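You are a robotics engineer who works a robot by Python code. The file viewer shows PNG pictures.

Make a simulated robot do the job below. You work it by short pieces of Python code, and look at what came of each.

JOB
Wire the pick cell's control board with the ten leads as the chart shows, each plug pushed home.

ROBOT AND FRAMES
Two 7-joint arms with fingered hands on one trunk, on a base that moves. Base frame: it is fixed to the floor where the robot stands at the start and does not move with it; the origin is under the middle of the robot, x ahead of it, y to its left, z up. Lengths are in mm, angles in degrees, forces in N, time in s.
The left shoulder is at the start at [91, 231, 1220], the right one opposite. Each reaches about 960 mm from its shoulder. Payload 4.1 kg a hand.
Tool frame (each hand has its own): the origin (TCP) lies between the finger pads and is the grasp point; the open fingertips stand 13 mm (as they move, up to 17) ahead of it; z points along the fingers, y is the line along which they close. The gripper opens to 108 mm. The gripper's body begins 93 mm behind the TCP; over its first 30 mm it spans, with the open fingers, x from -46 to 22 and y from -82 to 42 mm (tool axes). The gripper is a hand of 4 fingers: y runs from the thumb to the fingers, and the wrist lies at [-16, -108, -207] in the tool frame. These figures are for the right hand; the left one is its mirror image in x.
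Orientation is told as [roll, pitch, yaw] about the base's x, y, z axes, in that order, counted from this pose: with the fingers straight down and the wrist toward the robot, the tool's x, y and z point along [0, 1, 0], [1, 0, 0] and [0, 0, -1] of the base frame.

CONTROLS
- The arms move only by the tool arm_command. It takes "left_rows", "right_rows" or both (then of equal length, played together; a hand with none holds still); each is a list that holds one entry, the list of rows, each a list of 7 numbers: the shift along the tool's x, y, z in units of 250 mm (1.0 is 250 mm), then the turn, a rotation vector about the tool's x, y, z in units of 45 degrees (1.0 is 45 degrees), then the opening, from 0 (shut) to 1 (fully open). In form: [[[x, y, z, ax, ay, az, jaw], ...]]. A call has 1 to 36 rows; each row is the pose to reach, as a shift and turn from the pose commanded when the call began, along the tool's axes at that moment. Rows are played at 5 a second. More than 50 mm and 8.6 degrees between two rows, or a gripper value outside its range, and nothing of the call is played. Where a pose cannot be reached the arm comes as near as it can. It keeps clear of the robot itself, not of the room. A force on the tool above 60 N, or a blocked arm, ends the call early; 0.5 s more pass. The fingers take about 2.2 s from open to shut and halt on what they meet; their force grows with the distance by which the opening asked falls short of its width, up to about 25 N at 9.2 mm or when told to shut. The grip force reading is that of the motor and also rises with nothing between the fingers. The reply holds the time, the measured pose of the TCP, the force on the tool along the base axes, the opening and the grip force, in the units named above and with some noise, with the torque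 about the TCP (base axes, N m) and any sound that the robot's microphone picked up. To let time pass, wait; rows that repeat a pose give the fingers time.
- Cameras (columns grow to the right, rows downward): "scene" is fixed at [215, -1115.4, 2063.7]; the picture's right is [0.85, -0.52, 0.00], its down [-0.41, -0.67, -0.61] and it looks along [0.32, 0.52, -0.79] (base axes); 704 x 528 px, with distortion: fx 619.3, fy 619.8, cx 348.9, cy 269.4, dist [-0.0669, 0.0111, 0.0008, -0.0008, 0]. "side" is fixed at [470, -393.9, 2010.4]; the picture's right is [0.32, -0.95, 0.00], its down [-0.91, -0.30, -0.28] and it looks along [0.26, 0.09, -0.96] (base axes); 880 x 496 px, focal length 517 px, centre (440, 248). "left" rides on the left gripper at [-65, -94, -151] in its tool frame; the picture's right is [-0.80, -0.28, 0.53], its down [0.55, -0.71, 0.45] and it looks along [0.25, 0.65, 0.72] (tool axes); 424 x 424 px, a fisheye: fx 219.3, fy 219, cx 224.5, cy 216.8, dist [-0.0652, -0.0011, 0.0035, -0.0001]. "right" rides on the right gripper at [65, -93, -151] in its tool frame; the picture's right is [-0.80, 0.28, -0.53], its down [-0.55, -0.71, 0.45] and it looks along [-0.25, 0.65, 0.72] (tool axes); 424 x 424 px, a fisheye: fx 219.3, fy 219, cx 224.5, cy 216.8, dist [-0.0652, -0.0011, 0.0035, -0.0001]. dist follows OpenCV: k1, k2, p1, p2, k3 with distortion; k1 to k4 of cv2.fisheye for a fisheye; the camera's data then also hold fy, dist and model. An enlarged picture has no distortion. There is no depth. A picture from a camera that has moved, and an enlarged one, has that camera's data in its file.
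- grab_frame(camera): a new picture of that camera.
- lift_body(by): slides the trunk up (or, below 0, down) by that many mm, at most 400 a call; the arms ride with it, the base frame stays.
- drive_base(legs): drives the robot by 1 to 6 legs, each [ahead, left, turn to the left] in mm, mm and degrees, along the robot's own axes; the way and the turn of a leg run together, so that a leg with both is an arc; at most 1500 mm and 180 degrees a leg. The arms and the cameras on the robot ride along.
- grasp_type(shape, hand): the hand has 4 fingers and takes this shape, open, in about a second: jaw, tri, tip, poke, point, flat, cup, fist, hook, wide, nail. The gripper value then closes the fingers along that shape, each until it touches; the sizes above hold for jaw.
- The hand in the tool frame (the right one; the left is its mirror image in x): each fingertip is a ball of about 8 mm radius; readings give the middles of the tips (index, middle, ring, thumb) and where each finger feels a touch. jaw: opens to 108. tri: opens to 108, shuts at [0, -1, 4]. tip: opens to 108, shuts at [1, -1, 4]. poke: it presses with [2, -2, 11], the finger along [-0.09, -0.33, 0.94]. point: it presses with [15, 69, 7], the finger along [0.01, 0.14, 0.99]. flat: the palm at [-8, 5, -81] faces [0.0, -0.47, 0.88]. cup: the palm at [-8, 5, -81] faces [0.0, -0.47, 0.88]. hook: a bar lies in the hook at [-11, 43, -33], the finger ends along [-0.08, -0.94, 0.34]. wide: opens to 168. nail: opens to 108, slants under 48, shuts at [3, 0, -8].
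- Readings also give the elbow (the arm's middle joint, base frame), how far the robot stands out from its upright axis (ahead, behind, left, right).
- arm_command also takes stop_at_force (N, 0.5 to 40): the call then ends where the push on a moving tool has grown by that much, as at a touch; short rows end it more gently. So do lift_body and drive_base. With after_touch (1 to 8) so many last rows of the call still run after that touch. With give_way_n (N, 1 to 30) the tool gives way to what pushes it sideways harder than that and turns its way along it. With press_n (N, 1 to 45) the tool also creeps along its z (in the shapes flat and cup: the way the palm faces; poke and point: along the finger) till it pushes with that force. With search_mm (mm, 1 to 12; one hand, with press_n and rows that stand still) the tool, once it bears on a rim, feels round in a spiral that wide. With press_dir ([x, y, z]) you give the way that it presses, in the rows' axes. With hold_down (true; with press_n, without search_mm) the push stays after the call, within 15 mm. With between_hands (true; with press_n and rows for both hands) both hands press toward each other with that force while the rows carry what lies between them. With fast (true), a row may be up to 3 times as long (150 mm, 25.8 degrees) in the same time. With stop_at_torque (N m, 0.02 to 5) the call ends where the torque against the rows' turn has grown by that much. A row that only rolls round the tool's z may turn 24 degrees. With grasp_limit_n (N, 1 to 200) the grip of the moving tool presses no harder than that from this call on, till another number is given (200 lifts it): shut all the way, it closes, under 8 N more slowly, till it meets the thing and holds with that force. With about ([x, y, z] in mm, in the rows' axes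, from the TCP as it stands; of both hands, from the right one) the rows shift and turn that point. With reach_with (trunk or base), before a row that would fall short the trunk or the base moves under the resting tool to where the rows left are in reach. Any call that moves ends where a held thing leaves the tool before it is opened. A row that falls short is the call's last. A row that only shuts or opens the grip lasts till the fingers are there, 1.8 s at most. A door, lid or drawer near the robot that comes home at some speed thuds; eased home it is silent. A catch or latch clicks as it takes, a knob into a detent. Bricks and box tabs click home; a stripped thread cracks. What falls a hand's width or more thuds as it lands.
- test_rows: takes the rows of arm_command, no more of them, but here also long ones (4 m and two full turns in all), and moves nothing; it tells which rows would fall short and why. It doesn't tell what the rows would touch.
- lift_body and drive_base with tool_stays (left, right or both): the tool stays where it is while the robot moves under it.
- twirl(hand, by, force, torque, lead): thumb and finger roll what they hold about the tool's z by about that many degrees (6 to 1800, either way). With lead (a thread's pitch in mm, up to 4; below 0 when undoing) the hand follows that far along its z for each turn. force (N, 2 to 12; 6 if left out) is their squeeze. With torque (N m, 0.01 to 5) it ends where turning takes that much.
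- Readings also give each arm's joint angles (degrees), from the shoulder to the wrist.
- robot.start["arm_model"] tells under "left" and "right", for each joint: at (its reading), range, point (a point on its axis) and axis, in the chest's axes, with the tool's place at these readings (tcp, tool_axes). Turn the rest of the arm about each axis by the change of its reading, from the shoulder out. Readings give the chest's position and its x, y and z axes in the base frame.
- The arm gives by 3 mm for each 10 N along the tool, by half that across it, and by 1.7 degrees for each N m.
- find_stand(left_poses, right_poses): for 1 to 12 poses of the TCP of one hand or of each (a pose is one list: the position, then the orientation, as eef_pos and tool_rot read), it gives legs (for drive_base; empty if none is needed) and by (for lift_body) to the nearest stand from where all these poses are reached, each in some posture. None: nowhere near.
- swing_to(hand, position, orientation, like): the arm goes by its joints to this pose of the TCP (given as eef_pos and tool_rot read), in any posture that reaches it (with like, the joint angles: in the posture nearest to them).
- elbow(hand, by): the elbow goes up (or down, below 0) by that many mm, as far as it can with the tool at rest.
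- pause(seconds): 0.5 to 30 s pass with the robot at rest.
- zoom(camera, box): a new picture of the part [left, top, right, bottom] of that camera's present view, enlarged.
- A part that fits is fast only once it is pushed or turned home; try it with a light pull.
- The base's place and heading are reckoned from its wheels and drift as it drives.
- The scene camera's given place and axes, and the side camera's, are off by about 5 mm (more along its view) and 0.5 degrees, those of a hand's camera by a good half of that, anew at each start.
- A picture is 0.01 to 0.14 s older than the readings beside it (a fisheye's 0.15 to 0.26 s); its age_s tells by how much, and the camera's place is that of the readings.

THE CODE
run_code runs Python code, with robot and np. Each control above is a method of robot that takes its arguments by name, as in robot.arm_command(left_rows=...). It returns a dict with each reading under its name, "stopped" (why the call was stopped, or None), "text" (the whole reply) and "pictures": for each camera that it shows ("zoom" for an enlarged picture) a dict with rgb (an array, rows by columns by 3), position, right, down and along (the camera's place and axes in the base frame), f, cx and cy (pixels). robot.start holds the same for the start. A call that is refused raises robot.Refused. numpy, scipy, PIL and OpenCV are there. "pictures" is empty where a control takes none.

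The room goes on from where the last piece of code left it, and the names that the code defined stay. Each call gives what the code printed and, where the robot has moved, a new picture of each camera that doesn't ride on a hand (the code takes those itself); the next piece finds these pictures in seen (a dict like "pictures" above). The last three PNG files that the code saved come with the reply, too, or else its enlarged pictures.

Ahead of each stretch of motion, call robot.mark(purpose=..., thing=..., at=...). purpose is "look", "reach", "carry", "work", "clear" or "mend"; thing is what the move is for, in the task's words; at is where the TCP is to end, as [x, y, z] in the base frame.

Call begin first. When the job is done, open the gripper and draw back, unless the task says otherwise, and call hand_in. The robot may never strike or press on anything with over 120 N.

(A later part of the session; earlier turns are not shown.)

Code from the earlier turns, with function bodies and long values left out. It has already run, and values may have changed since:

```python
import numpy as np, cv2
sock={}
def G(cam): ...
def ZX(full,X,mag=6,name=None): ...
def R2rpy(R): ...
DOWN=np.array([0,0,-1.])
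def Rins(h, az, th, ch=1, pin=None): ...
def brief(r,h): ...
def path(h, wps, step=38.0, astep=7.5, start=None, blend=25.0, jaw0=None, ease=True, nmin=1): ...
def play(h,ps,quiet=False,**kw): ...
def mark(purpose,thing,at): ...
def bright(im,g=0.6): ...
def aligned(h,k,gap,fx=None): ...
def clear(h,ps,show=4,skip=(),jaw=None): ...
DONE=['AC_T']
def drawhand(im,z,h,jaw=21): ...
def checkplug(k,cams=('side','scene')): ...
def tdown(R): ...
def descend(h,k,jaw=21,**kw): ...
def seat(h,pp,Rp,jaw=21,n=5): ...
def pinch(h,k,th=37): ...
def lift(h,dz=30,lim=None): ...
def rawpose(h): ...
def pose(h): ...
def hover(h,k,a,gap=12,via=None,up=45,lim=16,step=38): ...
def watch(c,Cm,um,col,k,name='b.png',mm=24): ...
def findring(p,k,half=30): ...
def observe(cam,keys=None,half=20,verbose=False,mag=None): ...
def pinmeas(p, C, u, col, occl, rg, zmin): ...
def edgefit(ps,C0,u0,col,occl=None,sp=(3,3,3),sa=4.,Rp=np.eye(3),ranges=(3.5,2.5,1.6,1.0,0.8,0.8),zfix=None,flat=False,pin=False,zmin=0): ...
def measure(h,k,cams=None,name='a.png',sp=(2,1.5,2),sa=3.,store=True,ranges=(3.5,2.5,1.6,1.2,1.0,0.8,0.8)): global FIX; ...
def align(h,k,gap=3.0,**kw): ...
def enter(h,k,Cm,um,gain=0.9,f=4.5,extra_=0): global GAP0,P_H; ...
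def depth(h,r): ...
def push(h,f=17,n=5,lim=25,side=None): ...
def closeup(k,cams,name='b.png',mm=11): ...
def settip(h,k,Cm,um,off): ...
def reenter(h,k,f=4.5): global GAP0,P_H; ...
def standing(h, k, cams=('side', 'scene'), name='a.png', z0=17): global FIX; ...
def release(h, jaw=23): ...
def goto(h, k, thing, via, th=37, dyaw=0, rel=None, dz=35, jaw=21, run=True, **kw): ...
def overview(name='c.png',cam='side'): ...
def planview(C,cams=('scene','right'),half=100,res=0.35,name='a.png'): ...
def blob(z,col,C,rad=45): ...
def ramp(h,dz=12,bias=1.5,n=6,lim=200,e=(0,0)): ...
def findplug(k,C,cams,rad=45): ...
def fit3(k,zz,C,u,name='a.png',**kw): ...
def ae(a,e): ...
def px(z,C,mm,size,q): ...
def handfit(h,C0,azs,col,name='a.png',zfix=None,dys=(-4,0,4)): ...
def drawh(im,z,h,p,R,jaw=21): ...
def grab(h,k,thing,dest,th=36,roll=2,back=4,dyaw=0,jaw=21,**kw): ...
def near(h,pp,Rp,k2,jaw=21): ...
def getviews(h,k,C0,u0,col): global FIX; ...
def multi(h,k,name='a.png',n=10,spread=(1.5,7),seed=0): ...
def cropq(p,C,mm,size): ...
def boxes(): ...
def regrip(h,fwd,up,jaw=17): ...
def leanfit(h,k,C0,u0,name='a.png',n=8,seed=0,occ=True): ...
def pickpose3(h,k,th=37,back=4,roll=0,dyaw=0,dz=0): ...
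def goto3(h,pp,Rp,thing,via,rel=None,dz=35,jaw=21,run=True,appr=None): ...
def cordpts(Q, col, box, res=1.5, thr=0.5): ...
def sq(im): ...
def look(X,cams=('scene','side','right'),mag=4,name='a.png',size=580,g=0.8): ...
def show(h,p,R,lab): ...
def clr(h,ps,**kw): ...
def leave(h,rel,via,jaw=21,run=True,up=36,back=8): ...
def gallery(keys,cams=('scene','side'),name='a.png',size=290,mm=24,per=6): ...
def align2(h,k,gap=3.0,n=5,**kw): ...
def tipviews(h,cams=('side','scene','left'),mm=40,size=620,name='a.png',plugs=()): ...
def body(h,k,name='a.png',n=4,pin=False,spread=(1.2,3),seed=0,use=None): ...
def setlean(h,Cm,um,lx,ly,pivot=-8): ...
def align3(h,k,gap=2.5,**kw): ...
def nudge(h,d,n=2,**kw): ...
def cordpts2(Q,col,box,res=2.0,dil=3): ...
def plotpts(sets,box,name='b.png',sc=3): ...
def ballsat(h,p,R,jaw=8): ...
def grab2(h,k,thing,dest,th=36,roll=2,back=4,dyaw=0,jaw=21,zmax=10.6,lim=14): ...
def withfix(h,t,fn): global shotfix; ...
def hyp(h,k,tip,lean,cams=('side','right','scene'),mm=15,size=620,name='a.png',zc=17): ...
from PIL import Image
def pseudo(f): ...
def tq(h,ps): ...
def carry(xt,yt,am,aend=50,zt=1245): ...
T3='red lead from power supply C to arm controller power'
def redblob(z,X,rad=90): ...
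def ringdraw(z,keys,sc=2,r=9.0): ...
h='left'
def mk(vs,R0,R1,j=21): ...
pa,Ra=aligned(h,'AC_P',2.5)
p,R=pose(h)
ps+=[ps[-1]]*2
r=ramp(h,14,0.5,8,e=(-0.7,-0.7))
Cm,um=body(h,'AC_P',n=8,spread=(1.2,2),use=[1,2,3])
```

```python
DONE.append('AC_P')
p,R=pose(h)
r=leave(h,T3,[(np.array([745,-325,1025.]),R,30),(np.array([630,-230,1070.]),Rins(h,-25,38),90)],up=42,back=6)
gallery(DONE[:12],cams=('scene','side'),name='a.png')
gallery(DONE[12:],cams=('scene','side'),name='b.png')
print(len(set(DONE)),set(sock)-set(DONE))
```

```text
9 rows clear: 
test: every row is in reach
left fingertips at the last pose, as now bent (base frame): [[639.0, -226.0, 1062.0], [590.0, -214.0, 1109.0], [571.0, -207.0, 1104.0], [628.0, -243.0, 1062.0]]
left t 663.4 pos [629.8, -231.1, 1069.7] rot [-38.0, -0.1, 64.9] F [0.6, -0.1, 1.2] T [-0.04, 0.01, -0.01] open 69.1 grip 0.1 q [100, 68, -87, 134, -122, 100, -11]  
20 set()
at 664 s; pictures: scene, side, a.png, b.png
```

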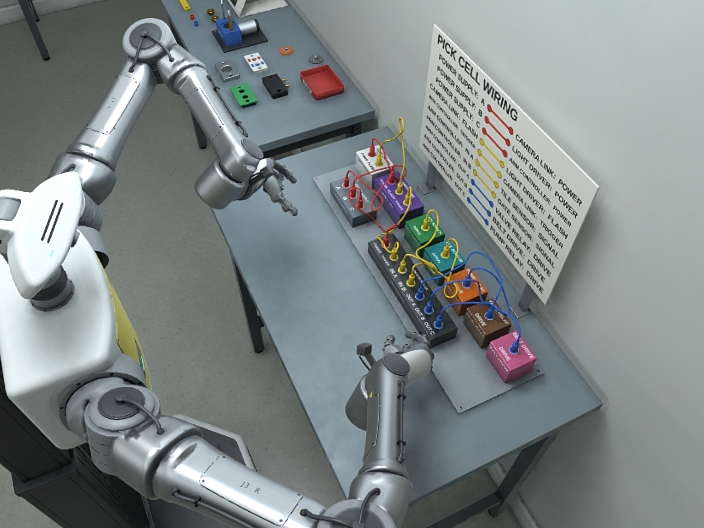

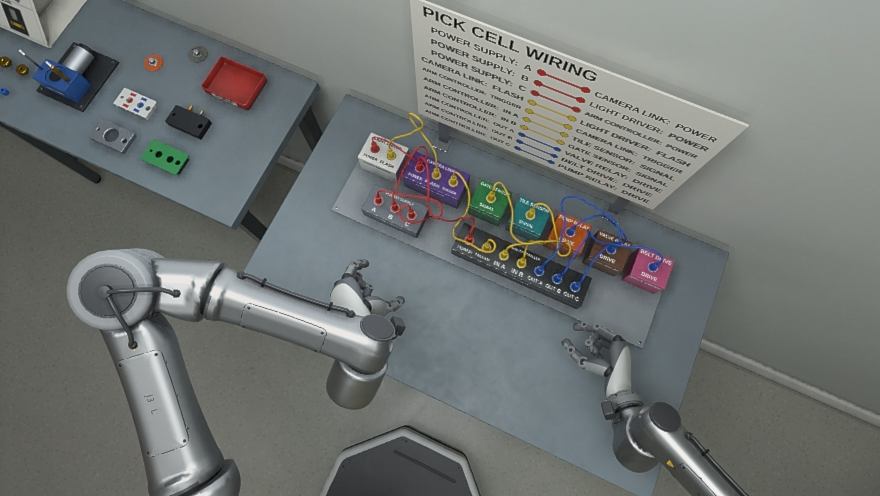

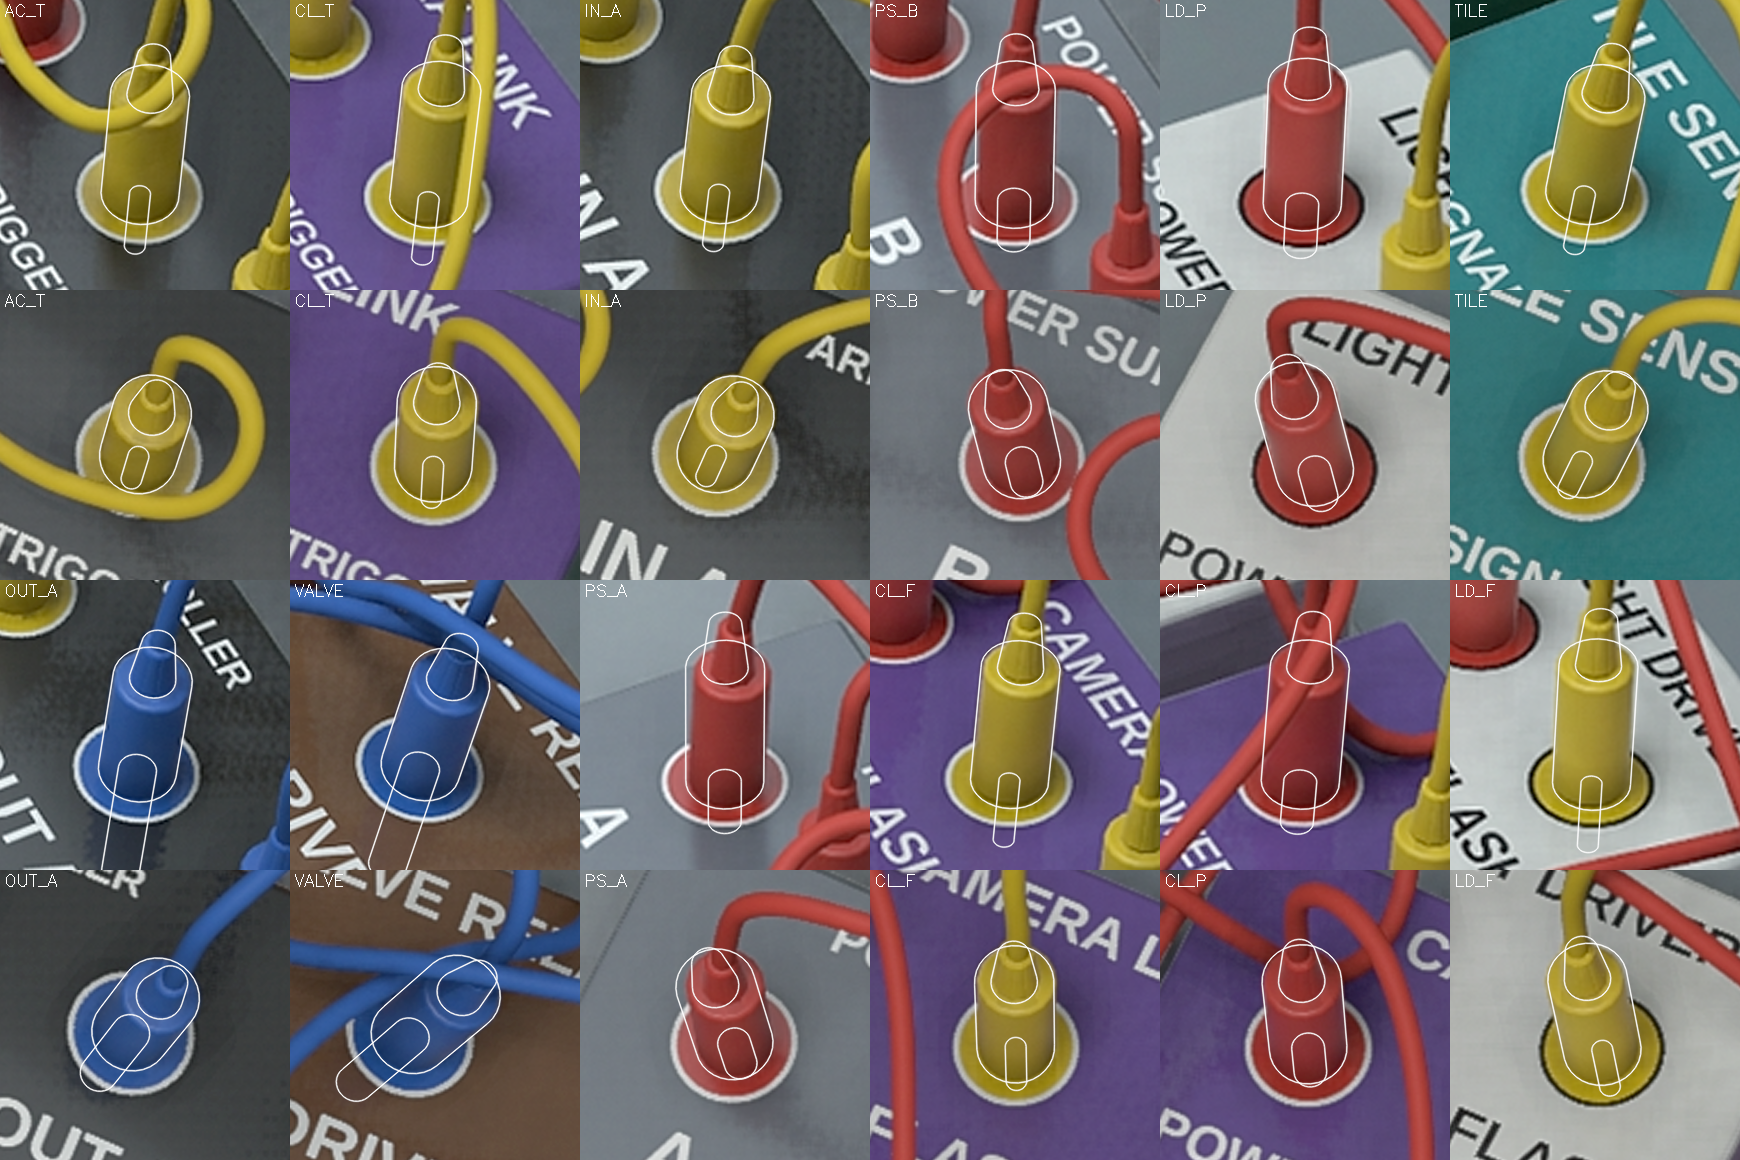

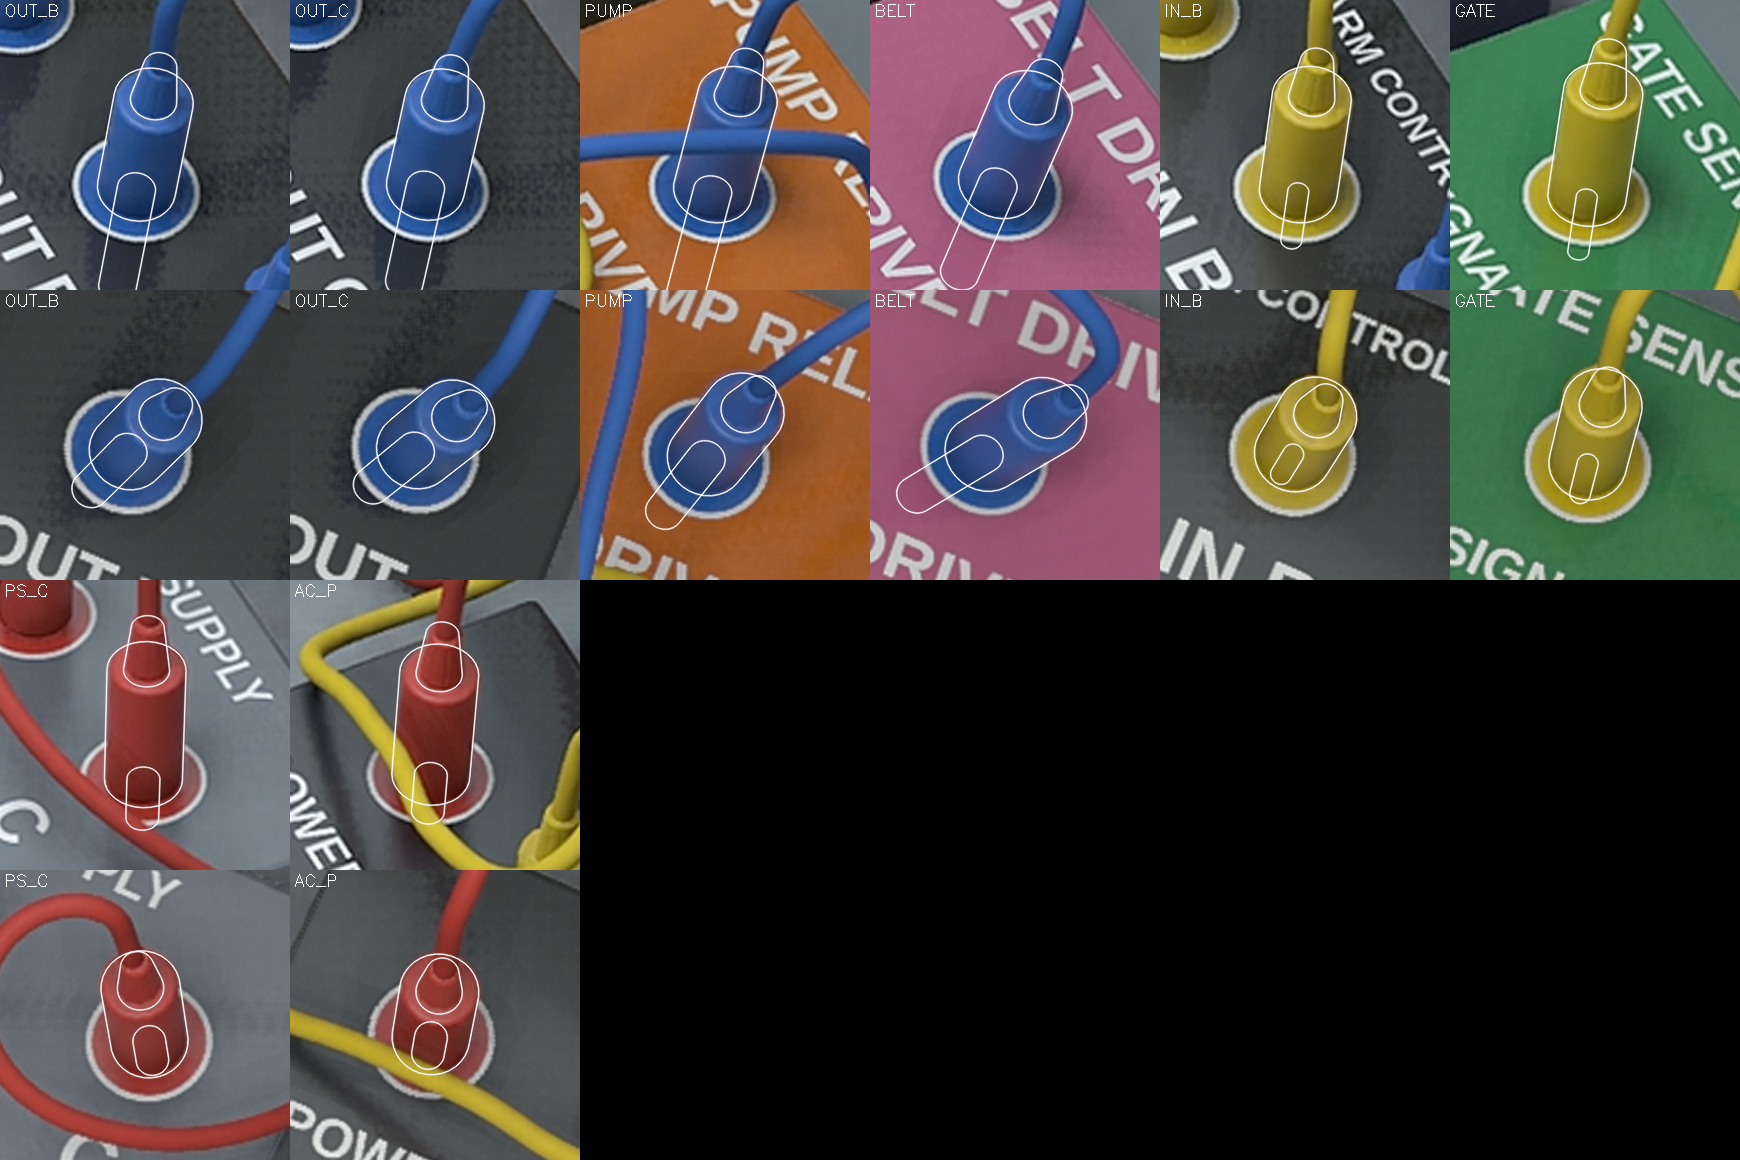

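```python
for k in ('PS_A','PS_B','PS_C','AC_P','IN_B'):
    C0=sock[k]+[0,0,13]; col='y' if k=='IN_B' else 'r'
    zz=[ZX(G(c),C0,6) for c in ('scene','side')]
    o=edgefit(zz,C0,DOWN,col,None,sp=(3,3,3),sa=6,ranges=(2.0,1.6,1.2,0.8,0.8))
    print(k,'shoulder centre',(o[0]+13*o[1]-sock[k]).round(1),'lean',np.degrees(o[1][:2]).round(1),o[2])
look(sock['PS_A']+[0,0,12],('scene','left','right'),mag=14,name='a.png',size=620)
z1=robot.zoom(camera='side',box=[340,100,520,270])['pictures']['zoom']['rgb']; z2=robot.zoom(camera='side',box=[460,160,690,320])['pictures']['zoom']['rgb']
z3=robot.zoom(camera='scene',box=[315,105,455,275])['pictures']['zoom']['rgb']; z4=robot.zoom(camera='scene',box=[375,200,550,375])['pictures']['zoom']['rgb']
rs=lambda im:cv2.resize(im,(int(im.shape[1]*620/im.shape[0]),620),interpolation=cv2.INTER_CUBIC)
A=np.hstack([rs(z1),rs(z2)]); B=np.hstack([rs(z3),rs(z4)]); W=max(A.shape[1],B.shape[1])
pad=lambda im:np.pad(im,((0,0),(0,W-im.shape[1]),(0,0)))
o=np.vstack([pad(A),pad(B)]); o=cv2.resize(o,(min(W,1990),int(o.shape[0]*min(W,1990)/W))); Image.fromarray(o).save('b.png')
zc=robot.zoom(camera='side',box=[405,0,755,215])['pictures']['zoom']['rgb']; Image.fromarray(zc).resize((zc.shape[1]*2,zc.shape[0]*2),Image.LANCZOS).save('c.png')
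```

```text
PS_A shoulder centre [-0.1 -0.1 -0.1] lean [-1.5  2.7] {'n': [42, 24], 'pin': [], 'rms': 0.15, 'tipsd': [0.87, 1.05, 0.49]}
PS_B shoulder centre [0.2 0.2 0.2] lean [-1.5 -0.6] {'n': [39, 22], 'pin': [], 'rms': 0.17, 'tipsd': [0.75, 1.05, 0.51]}
PS_C shoulder centre [ 0.   0.4 -0.3] lean [-1.3 -0.5] {'n': [42, 21], 'pin': [], 'rms': 0.12, 'tipsd': [1.0, 1.24, 0.45]}
AC_P shoulder centre [-0.  0.  0.] lean [-1.1  0.1] {'n': [42, 26], 'pin': [], 'rms': 0.12, 'tipsd': [0.34, 0.3, 0.39]}
IN_B shoulder centre [-2.5 -2.7  1.8] lean [-7.1 -7.2] {'n': [32, 27], 'pin': [], 'rms': 0.17, 'tipsd': [0.47, 0.33, 0.5]}
at 664 s; pictures: a.png, b.png, c.png
```

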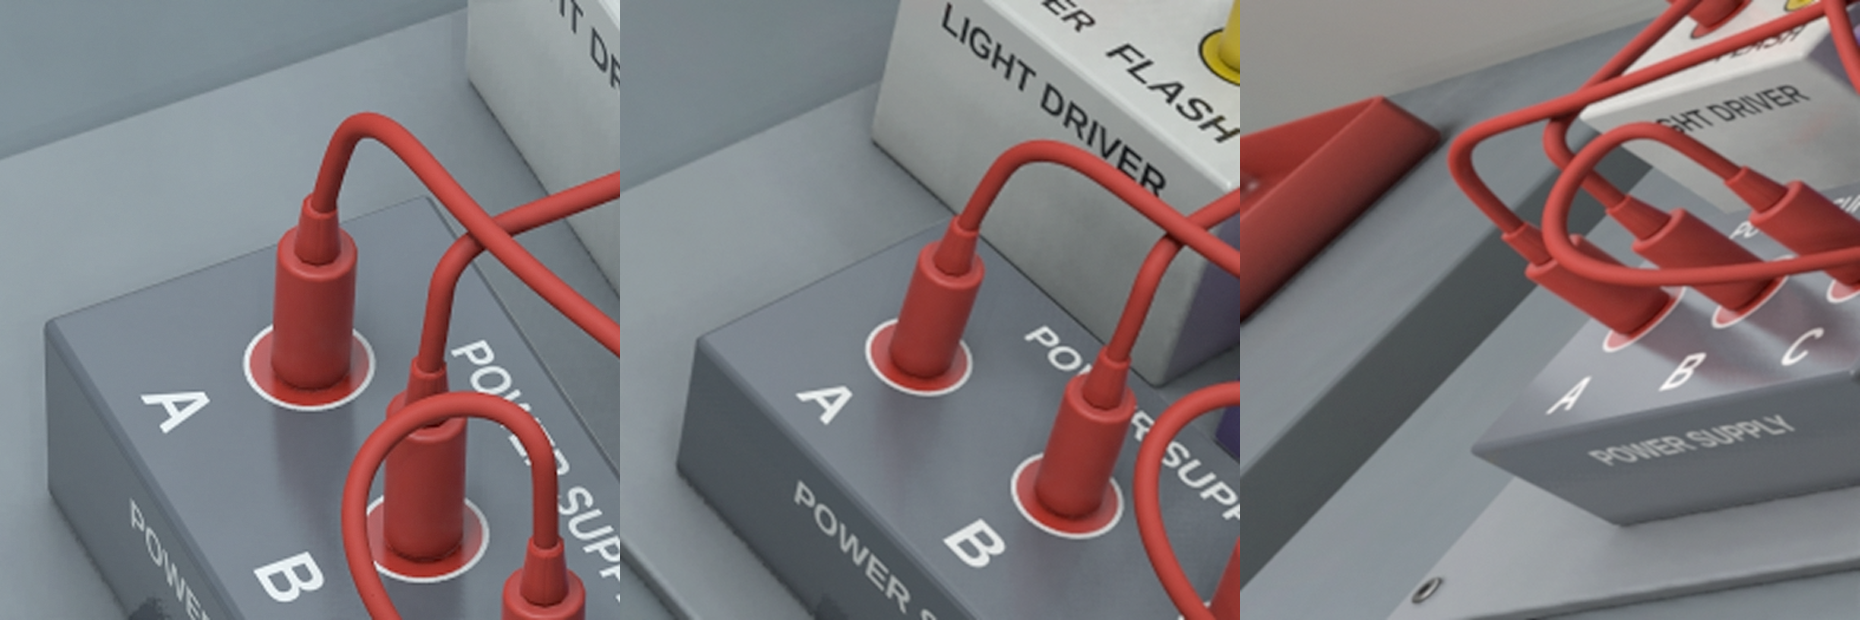

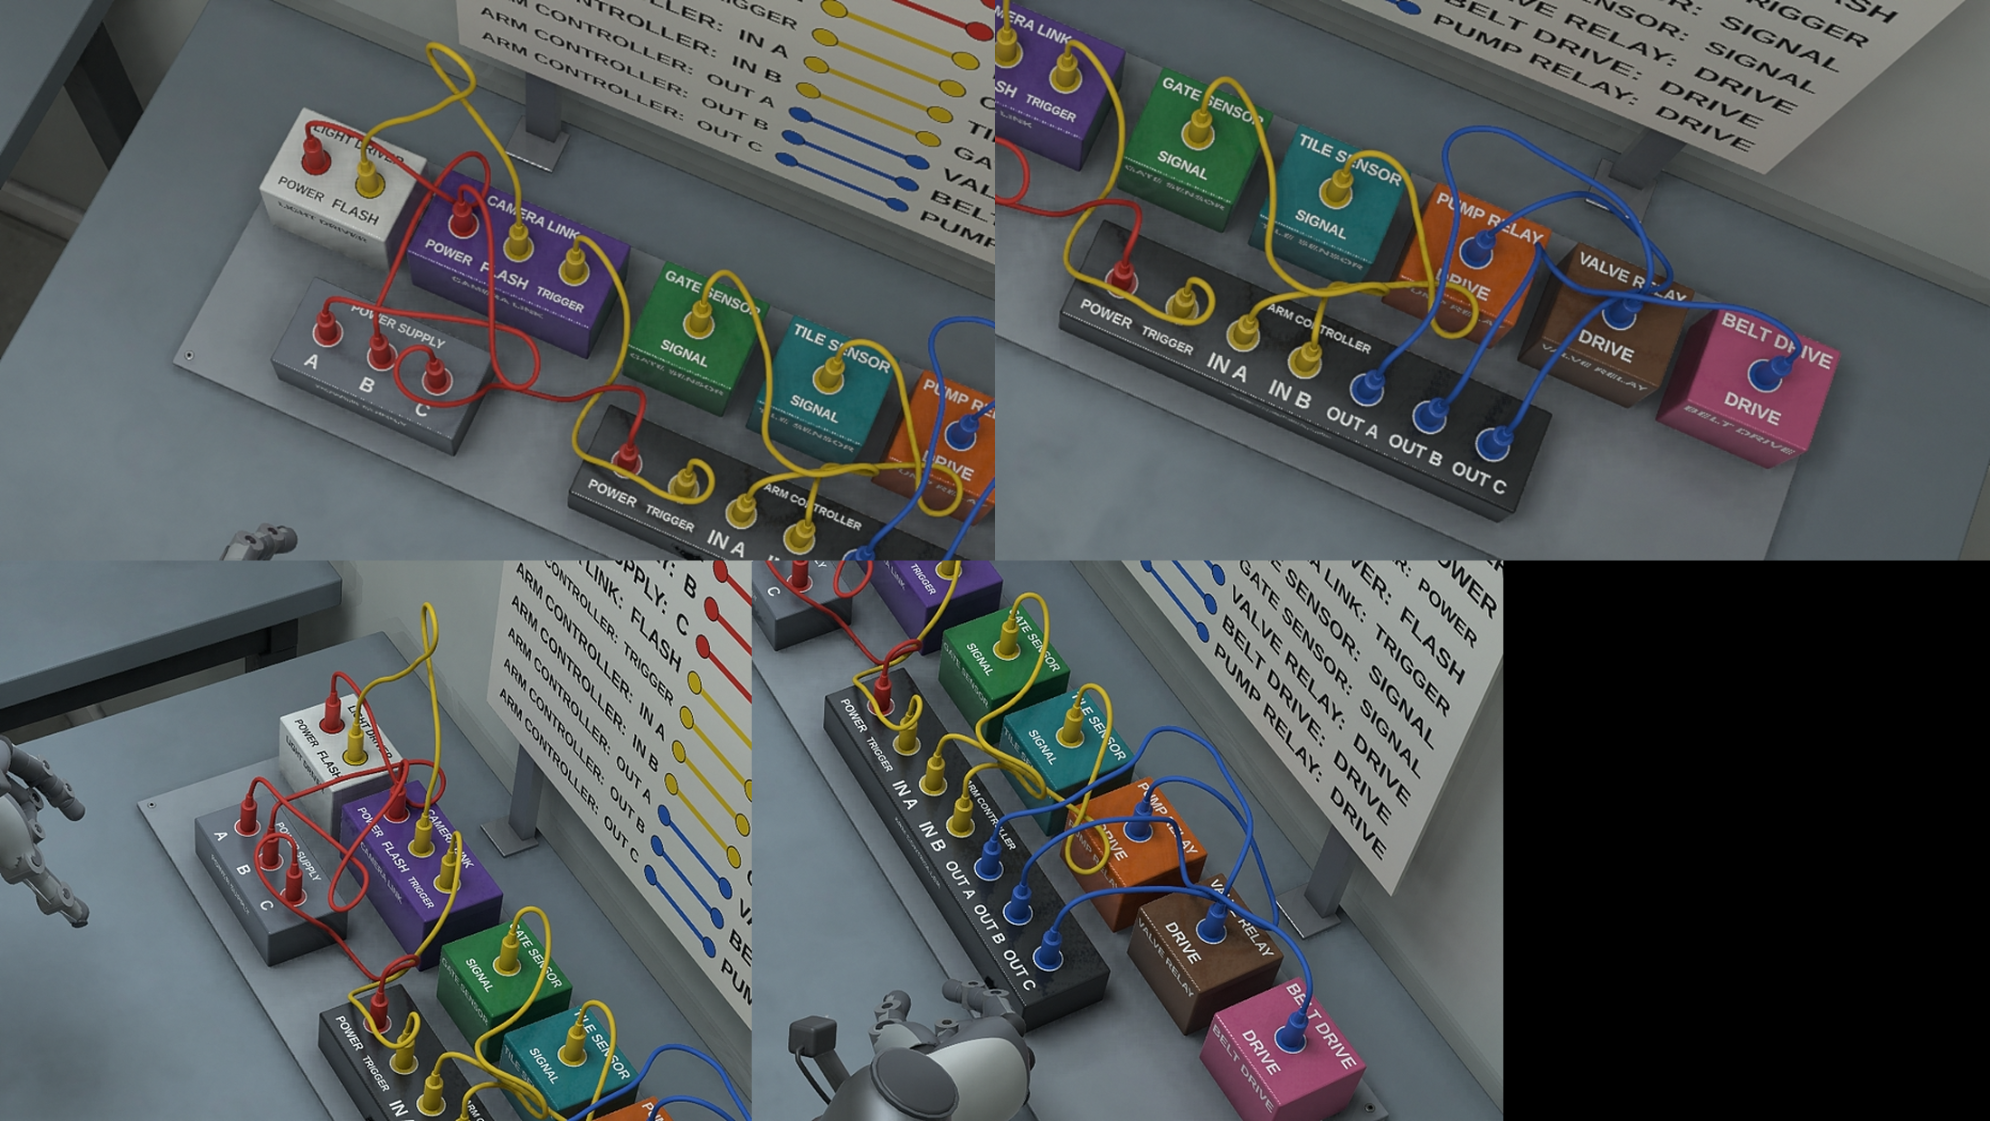

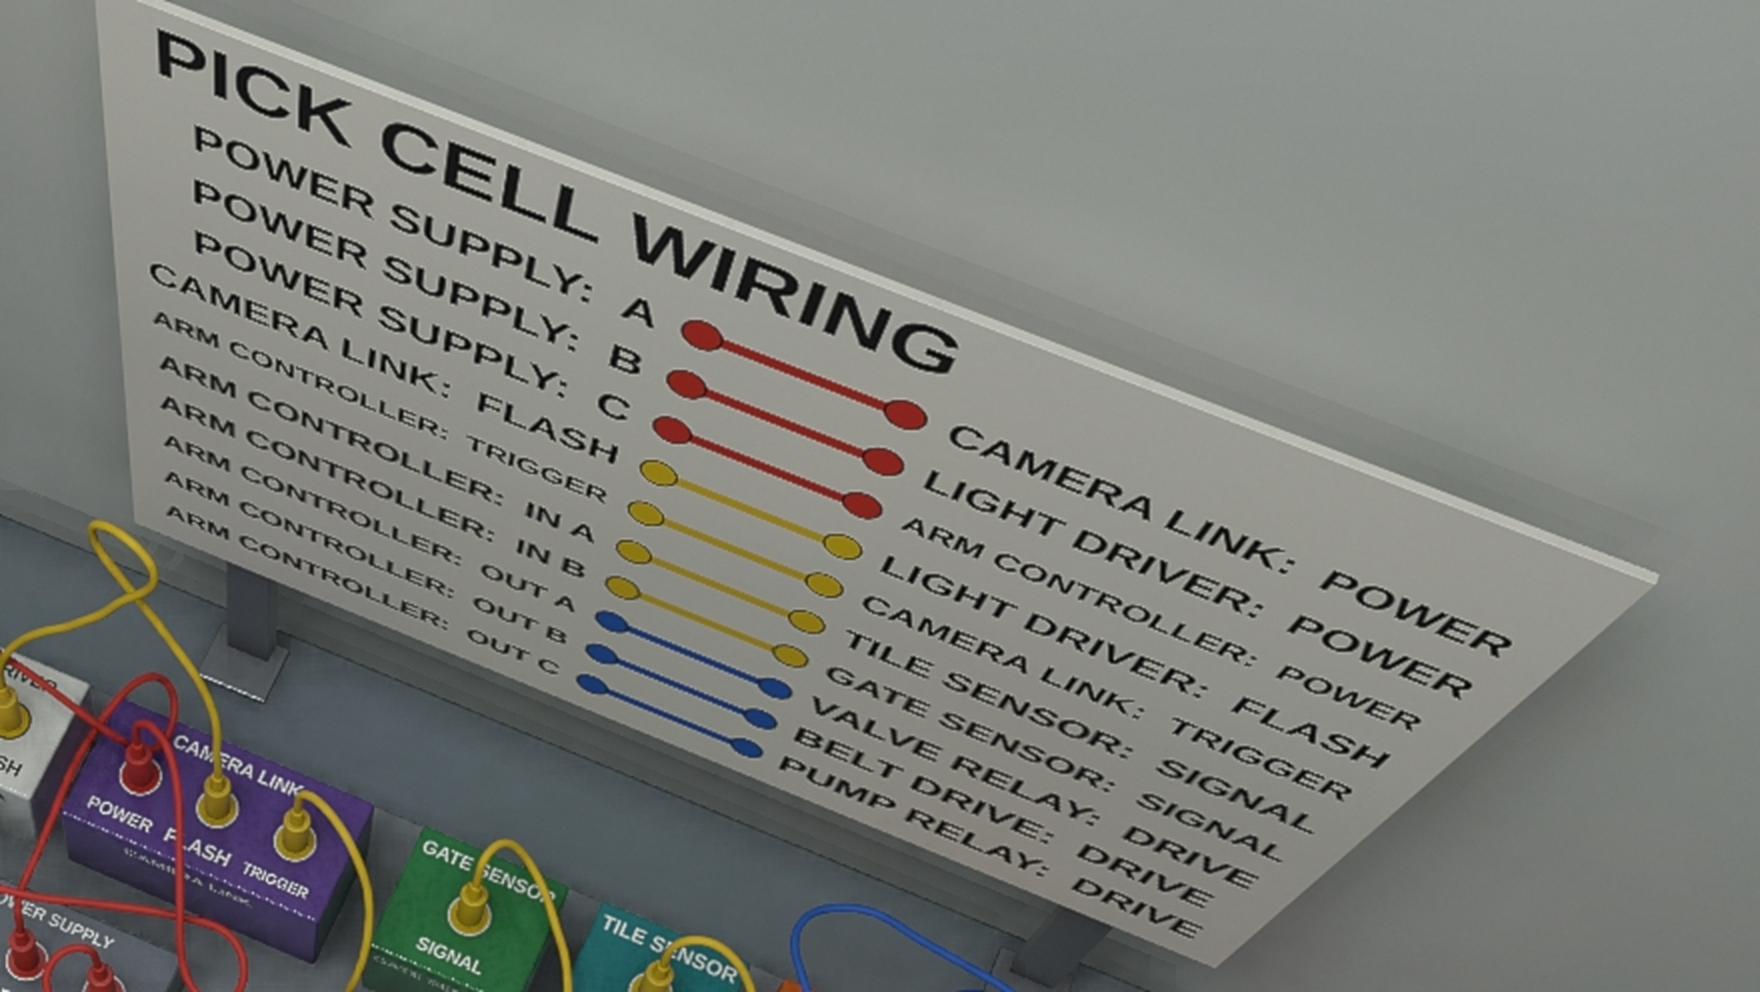

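```python
rows=[]
for c in ('right','left'):
    f=G(c); ims=[]
    for k in ('AC_P','AC_T','IN_A','IN_B','GATE','TILE'):
        X=sock[k]+[0,0,14]; d=np.linalg.norm(X-f['position'])
        try:
            z=ZX(f,X,float(np.clip(d/32,4,14))); im=cv2.resize(sq(bright(z['rgb'],0.75)),(325,325),interpolation=cv2.INTER_AREA)
        except Exception as e: im=np.zeros((325,325,3),np.uint8)
        cv2.putText(im,k,(4,16),0,0.6,(255,255,255),1); ims.append(im)
    rows.append(np.hstack(ims))
Image.fromarray(np.vstack(rows)).save('a.png')
gallery(['IN_A','IN_B','GATE'],cams=('scene','side'),name='b.png',size=560,mm=22,per=3)
```

```text
at 664 s; pictures: a.png, b.png
```

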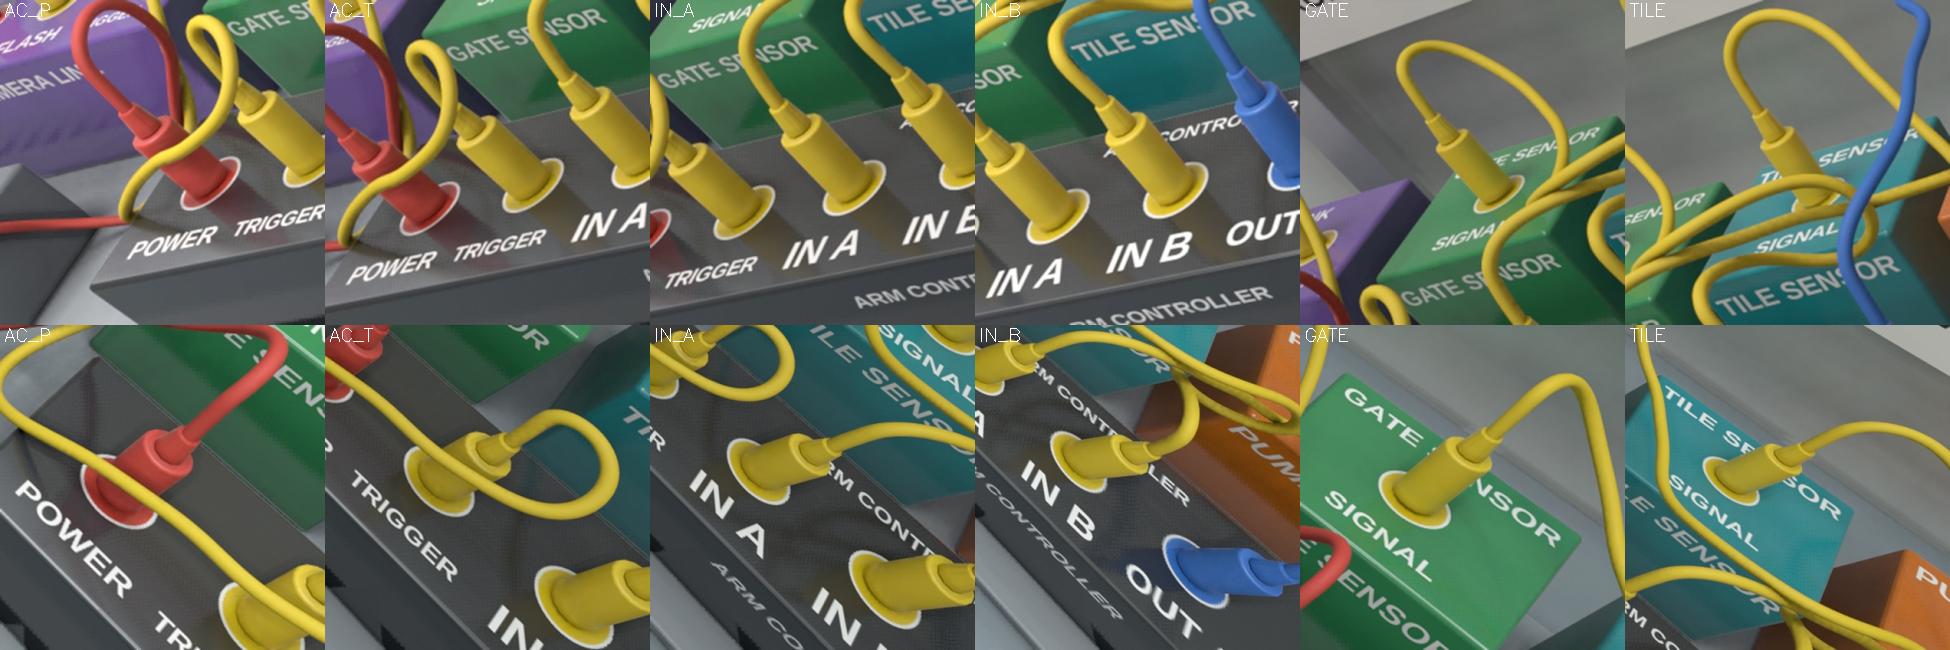

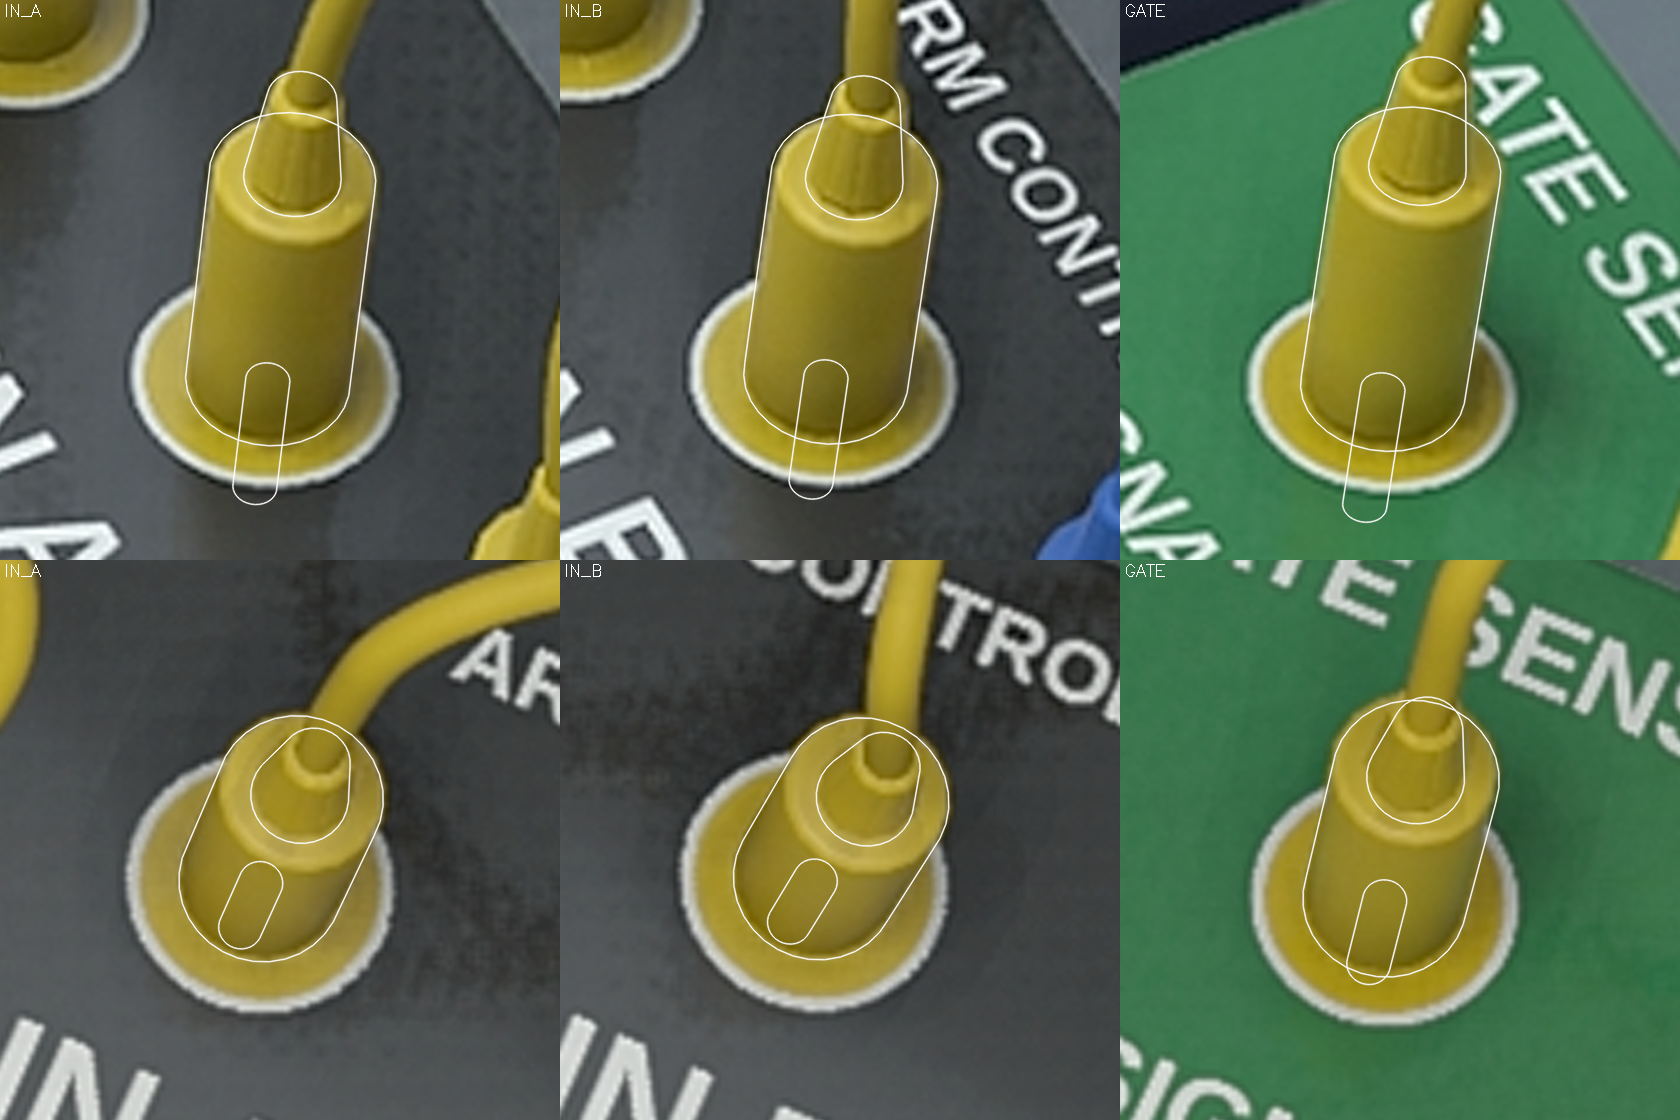

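```python
h='right'; p,R=pose(h)
ps=path(h,[(np.array([630,-660,1060.]),R,90)],step=22); ps+=[ps[-1]]*2
t=tq(h,ps); print(len(ps),t,clr(h,ps))
if 'every row' in t:
    mark('clear','control board',ps[-1][0])
    r=play(h,ps,quiet=True); brief(r,h); print(r['left_opening'],r['right_opening'],r.get('heard'))
gallery(DONE,cams=('scene',),name='a.png',size=270,per=7)
```

```text
9 every row is in reach clear:
right t 666.4 pos [629.9, -659.4, 1058.1] rot [55.2, 0.0, -19.9] F [0.9, -0.1, 0.4] T [0.0, 0.0, 0.02] open 92.8 grip 0.0 q [92, 88, -98, 120, -134, 15, -55]  
92.3 92.8 None
at 666 s; pictures: scene, side, a.png
```

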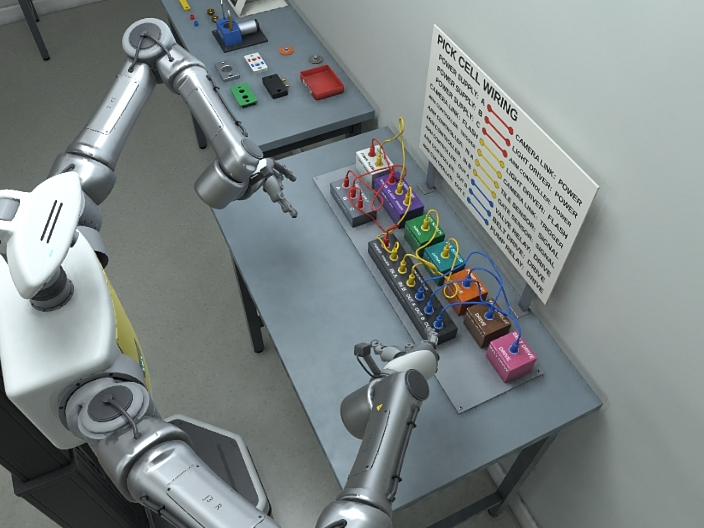

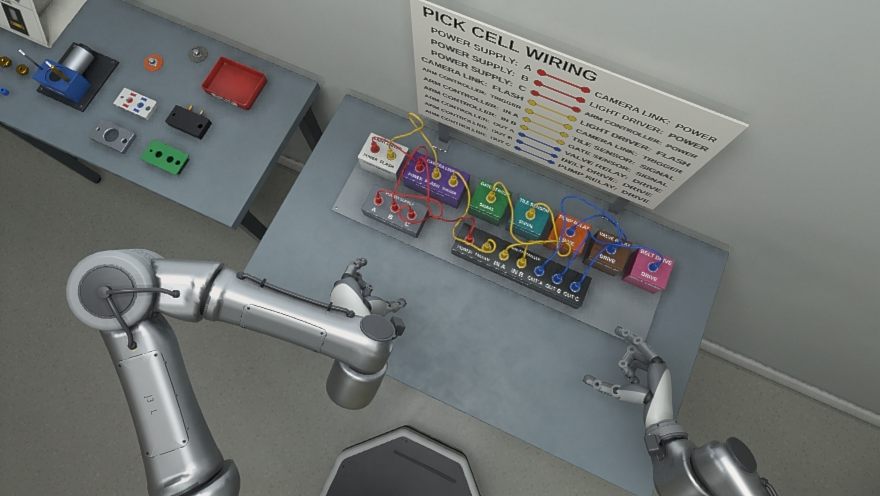

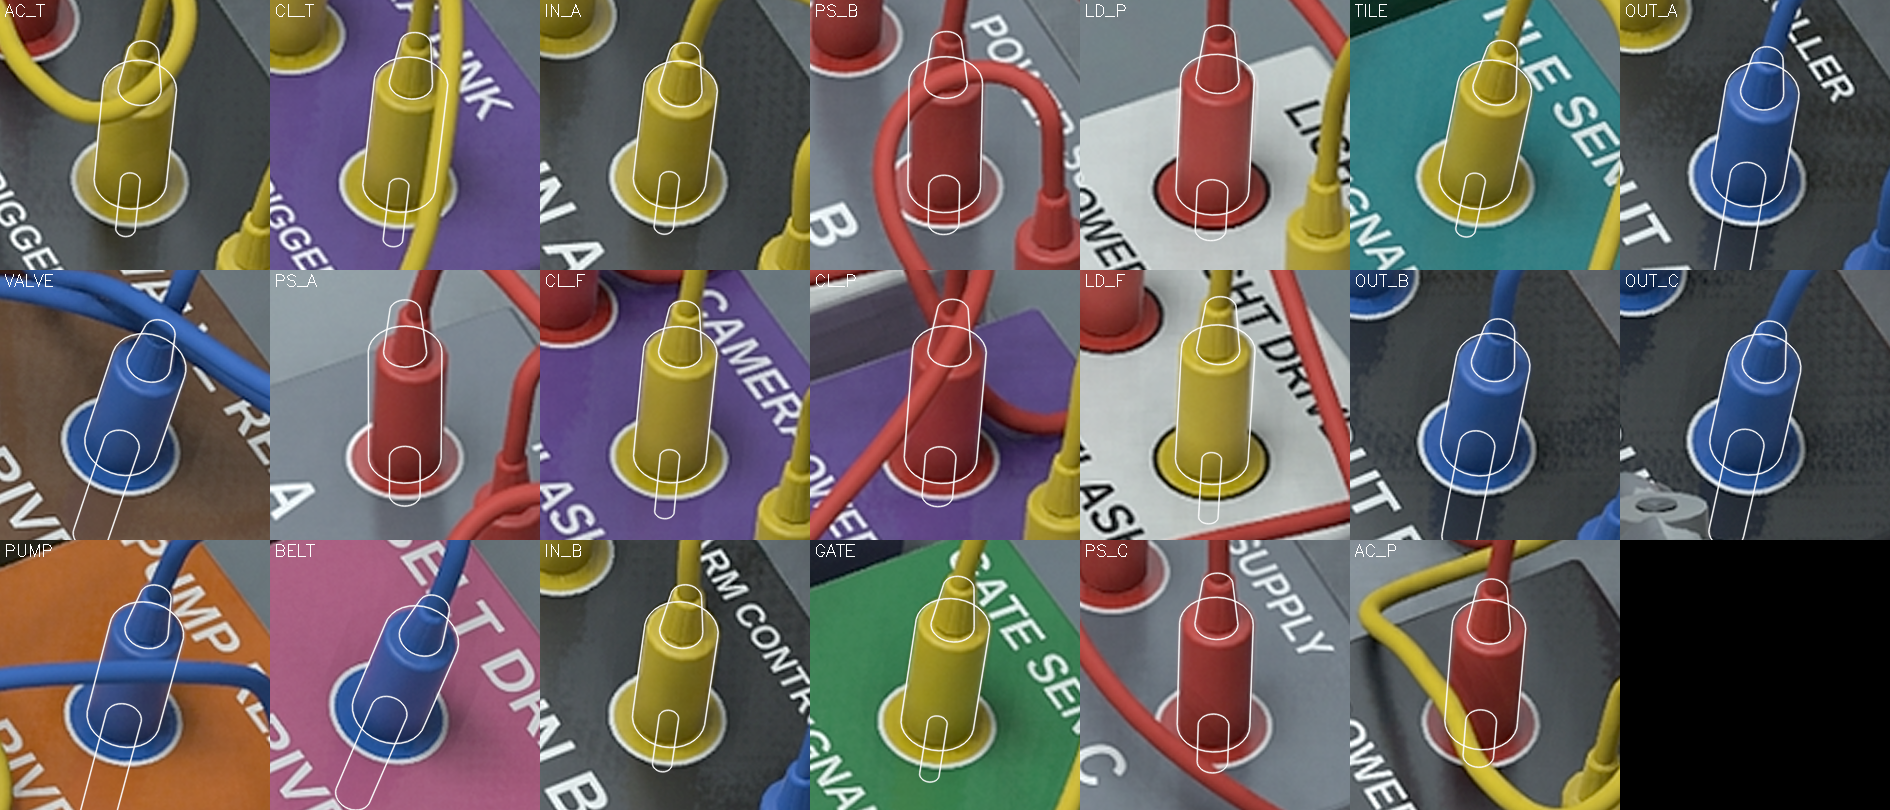

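Request:
hand_in()

```text
Handed in.
```

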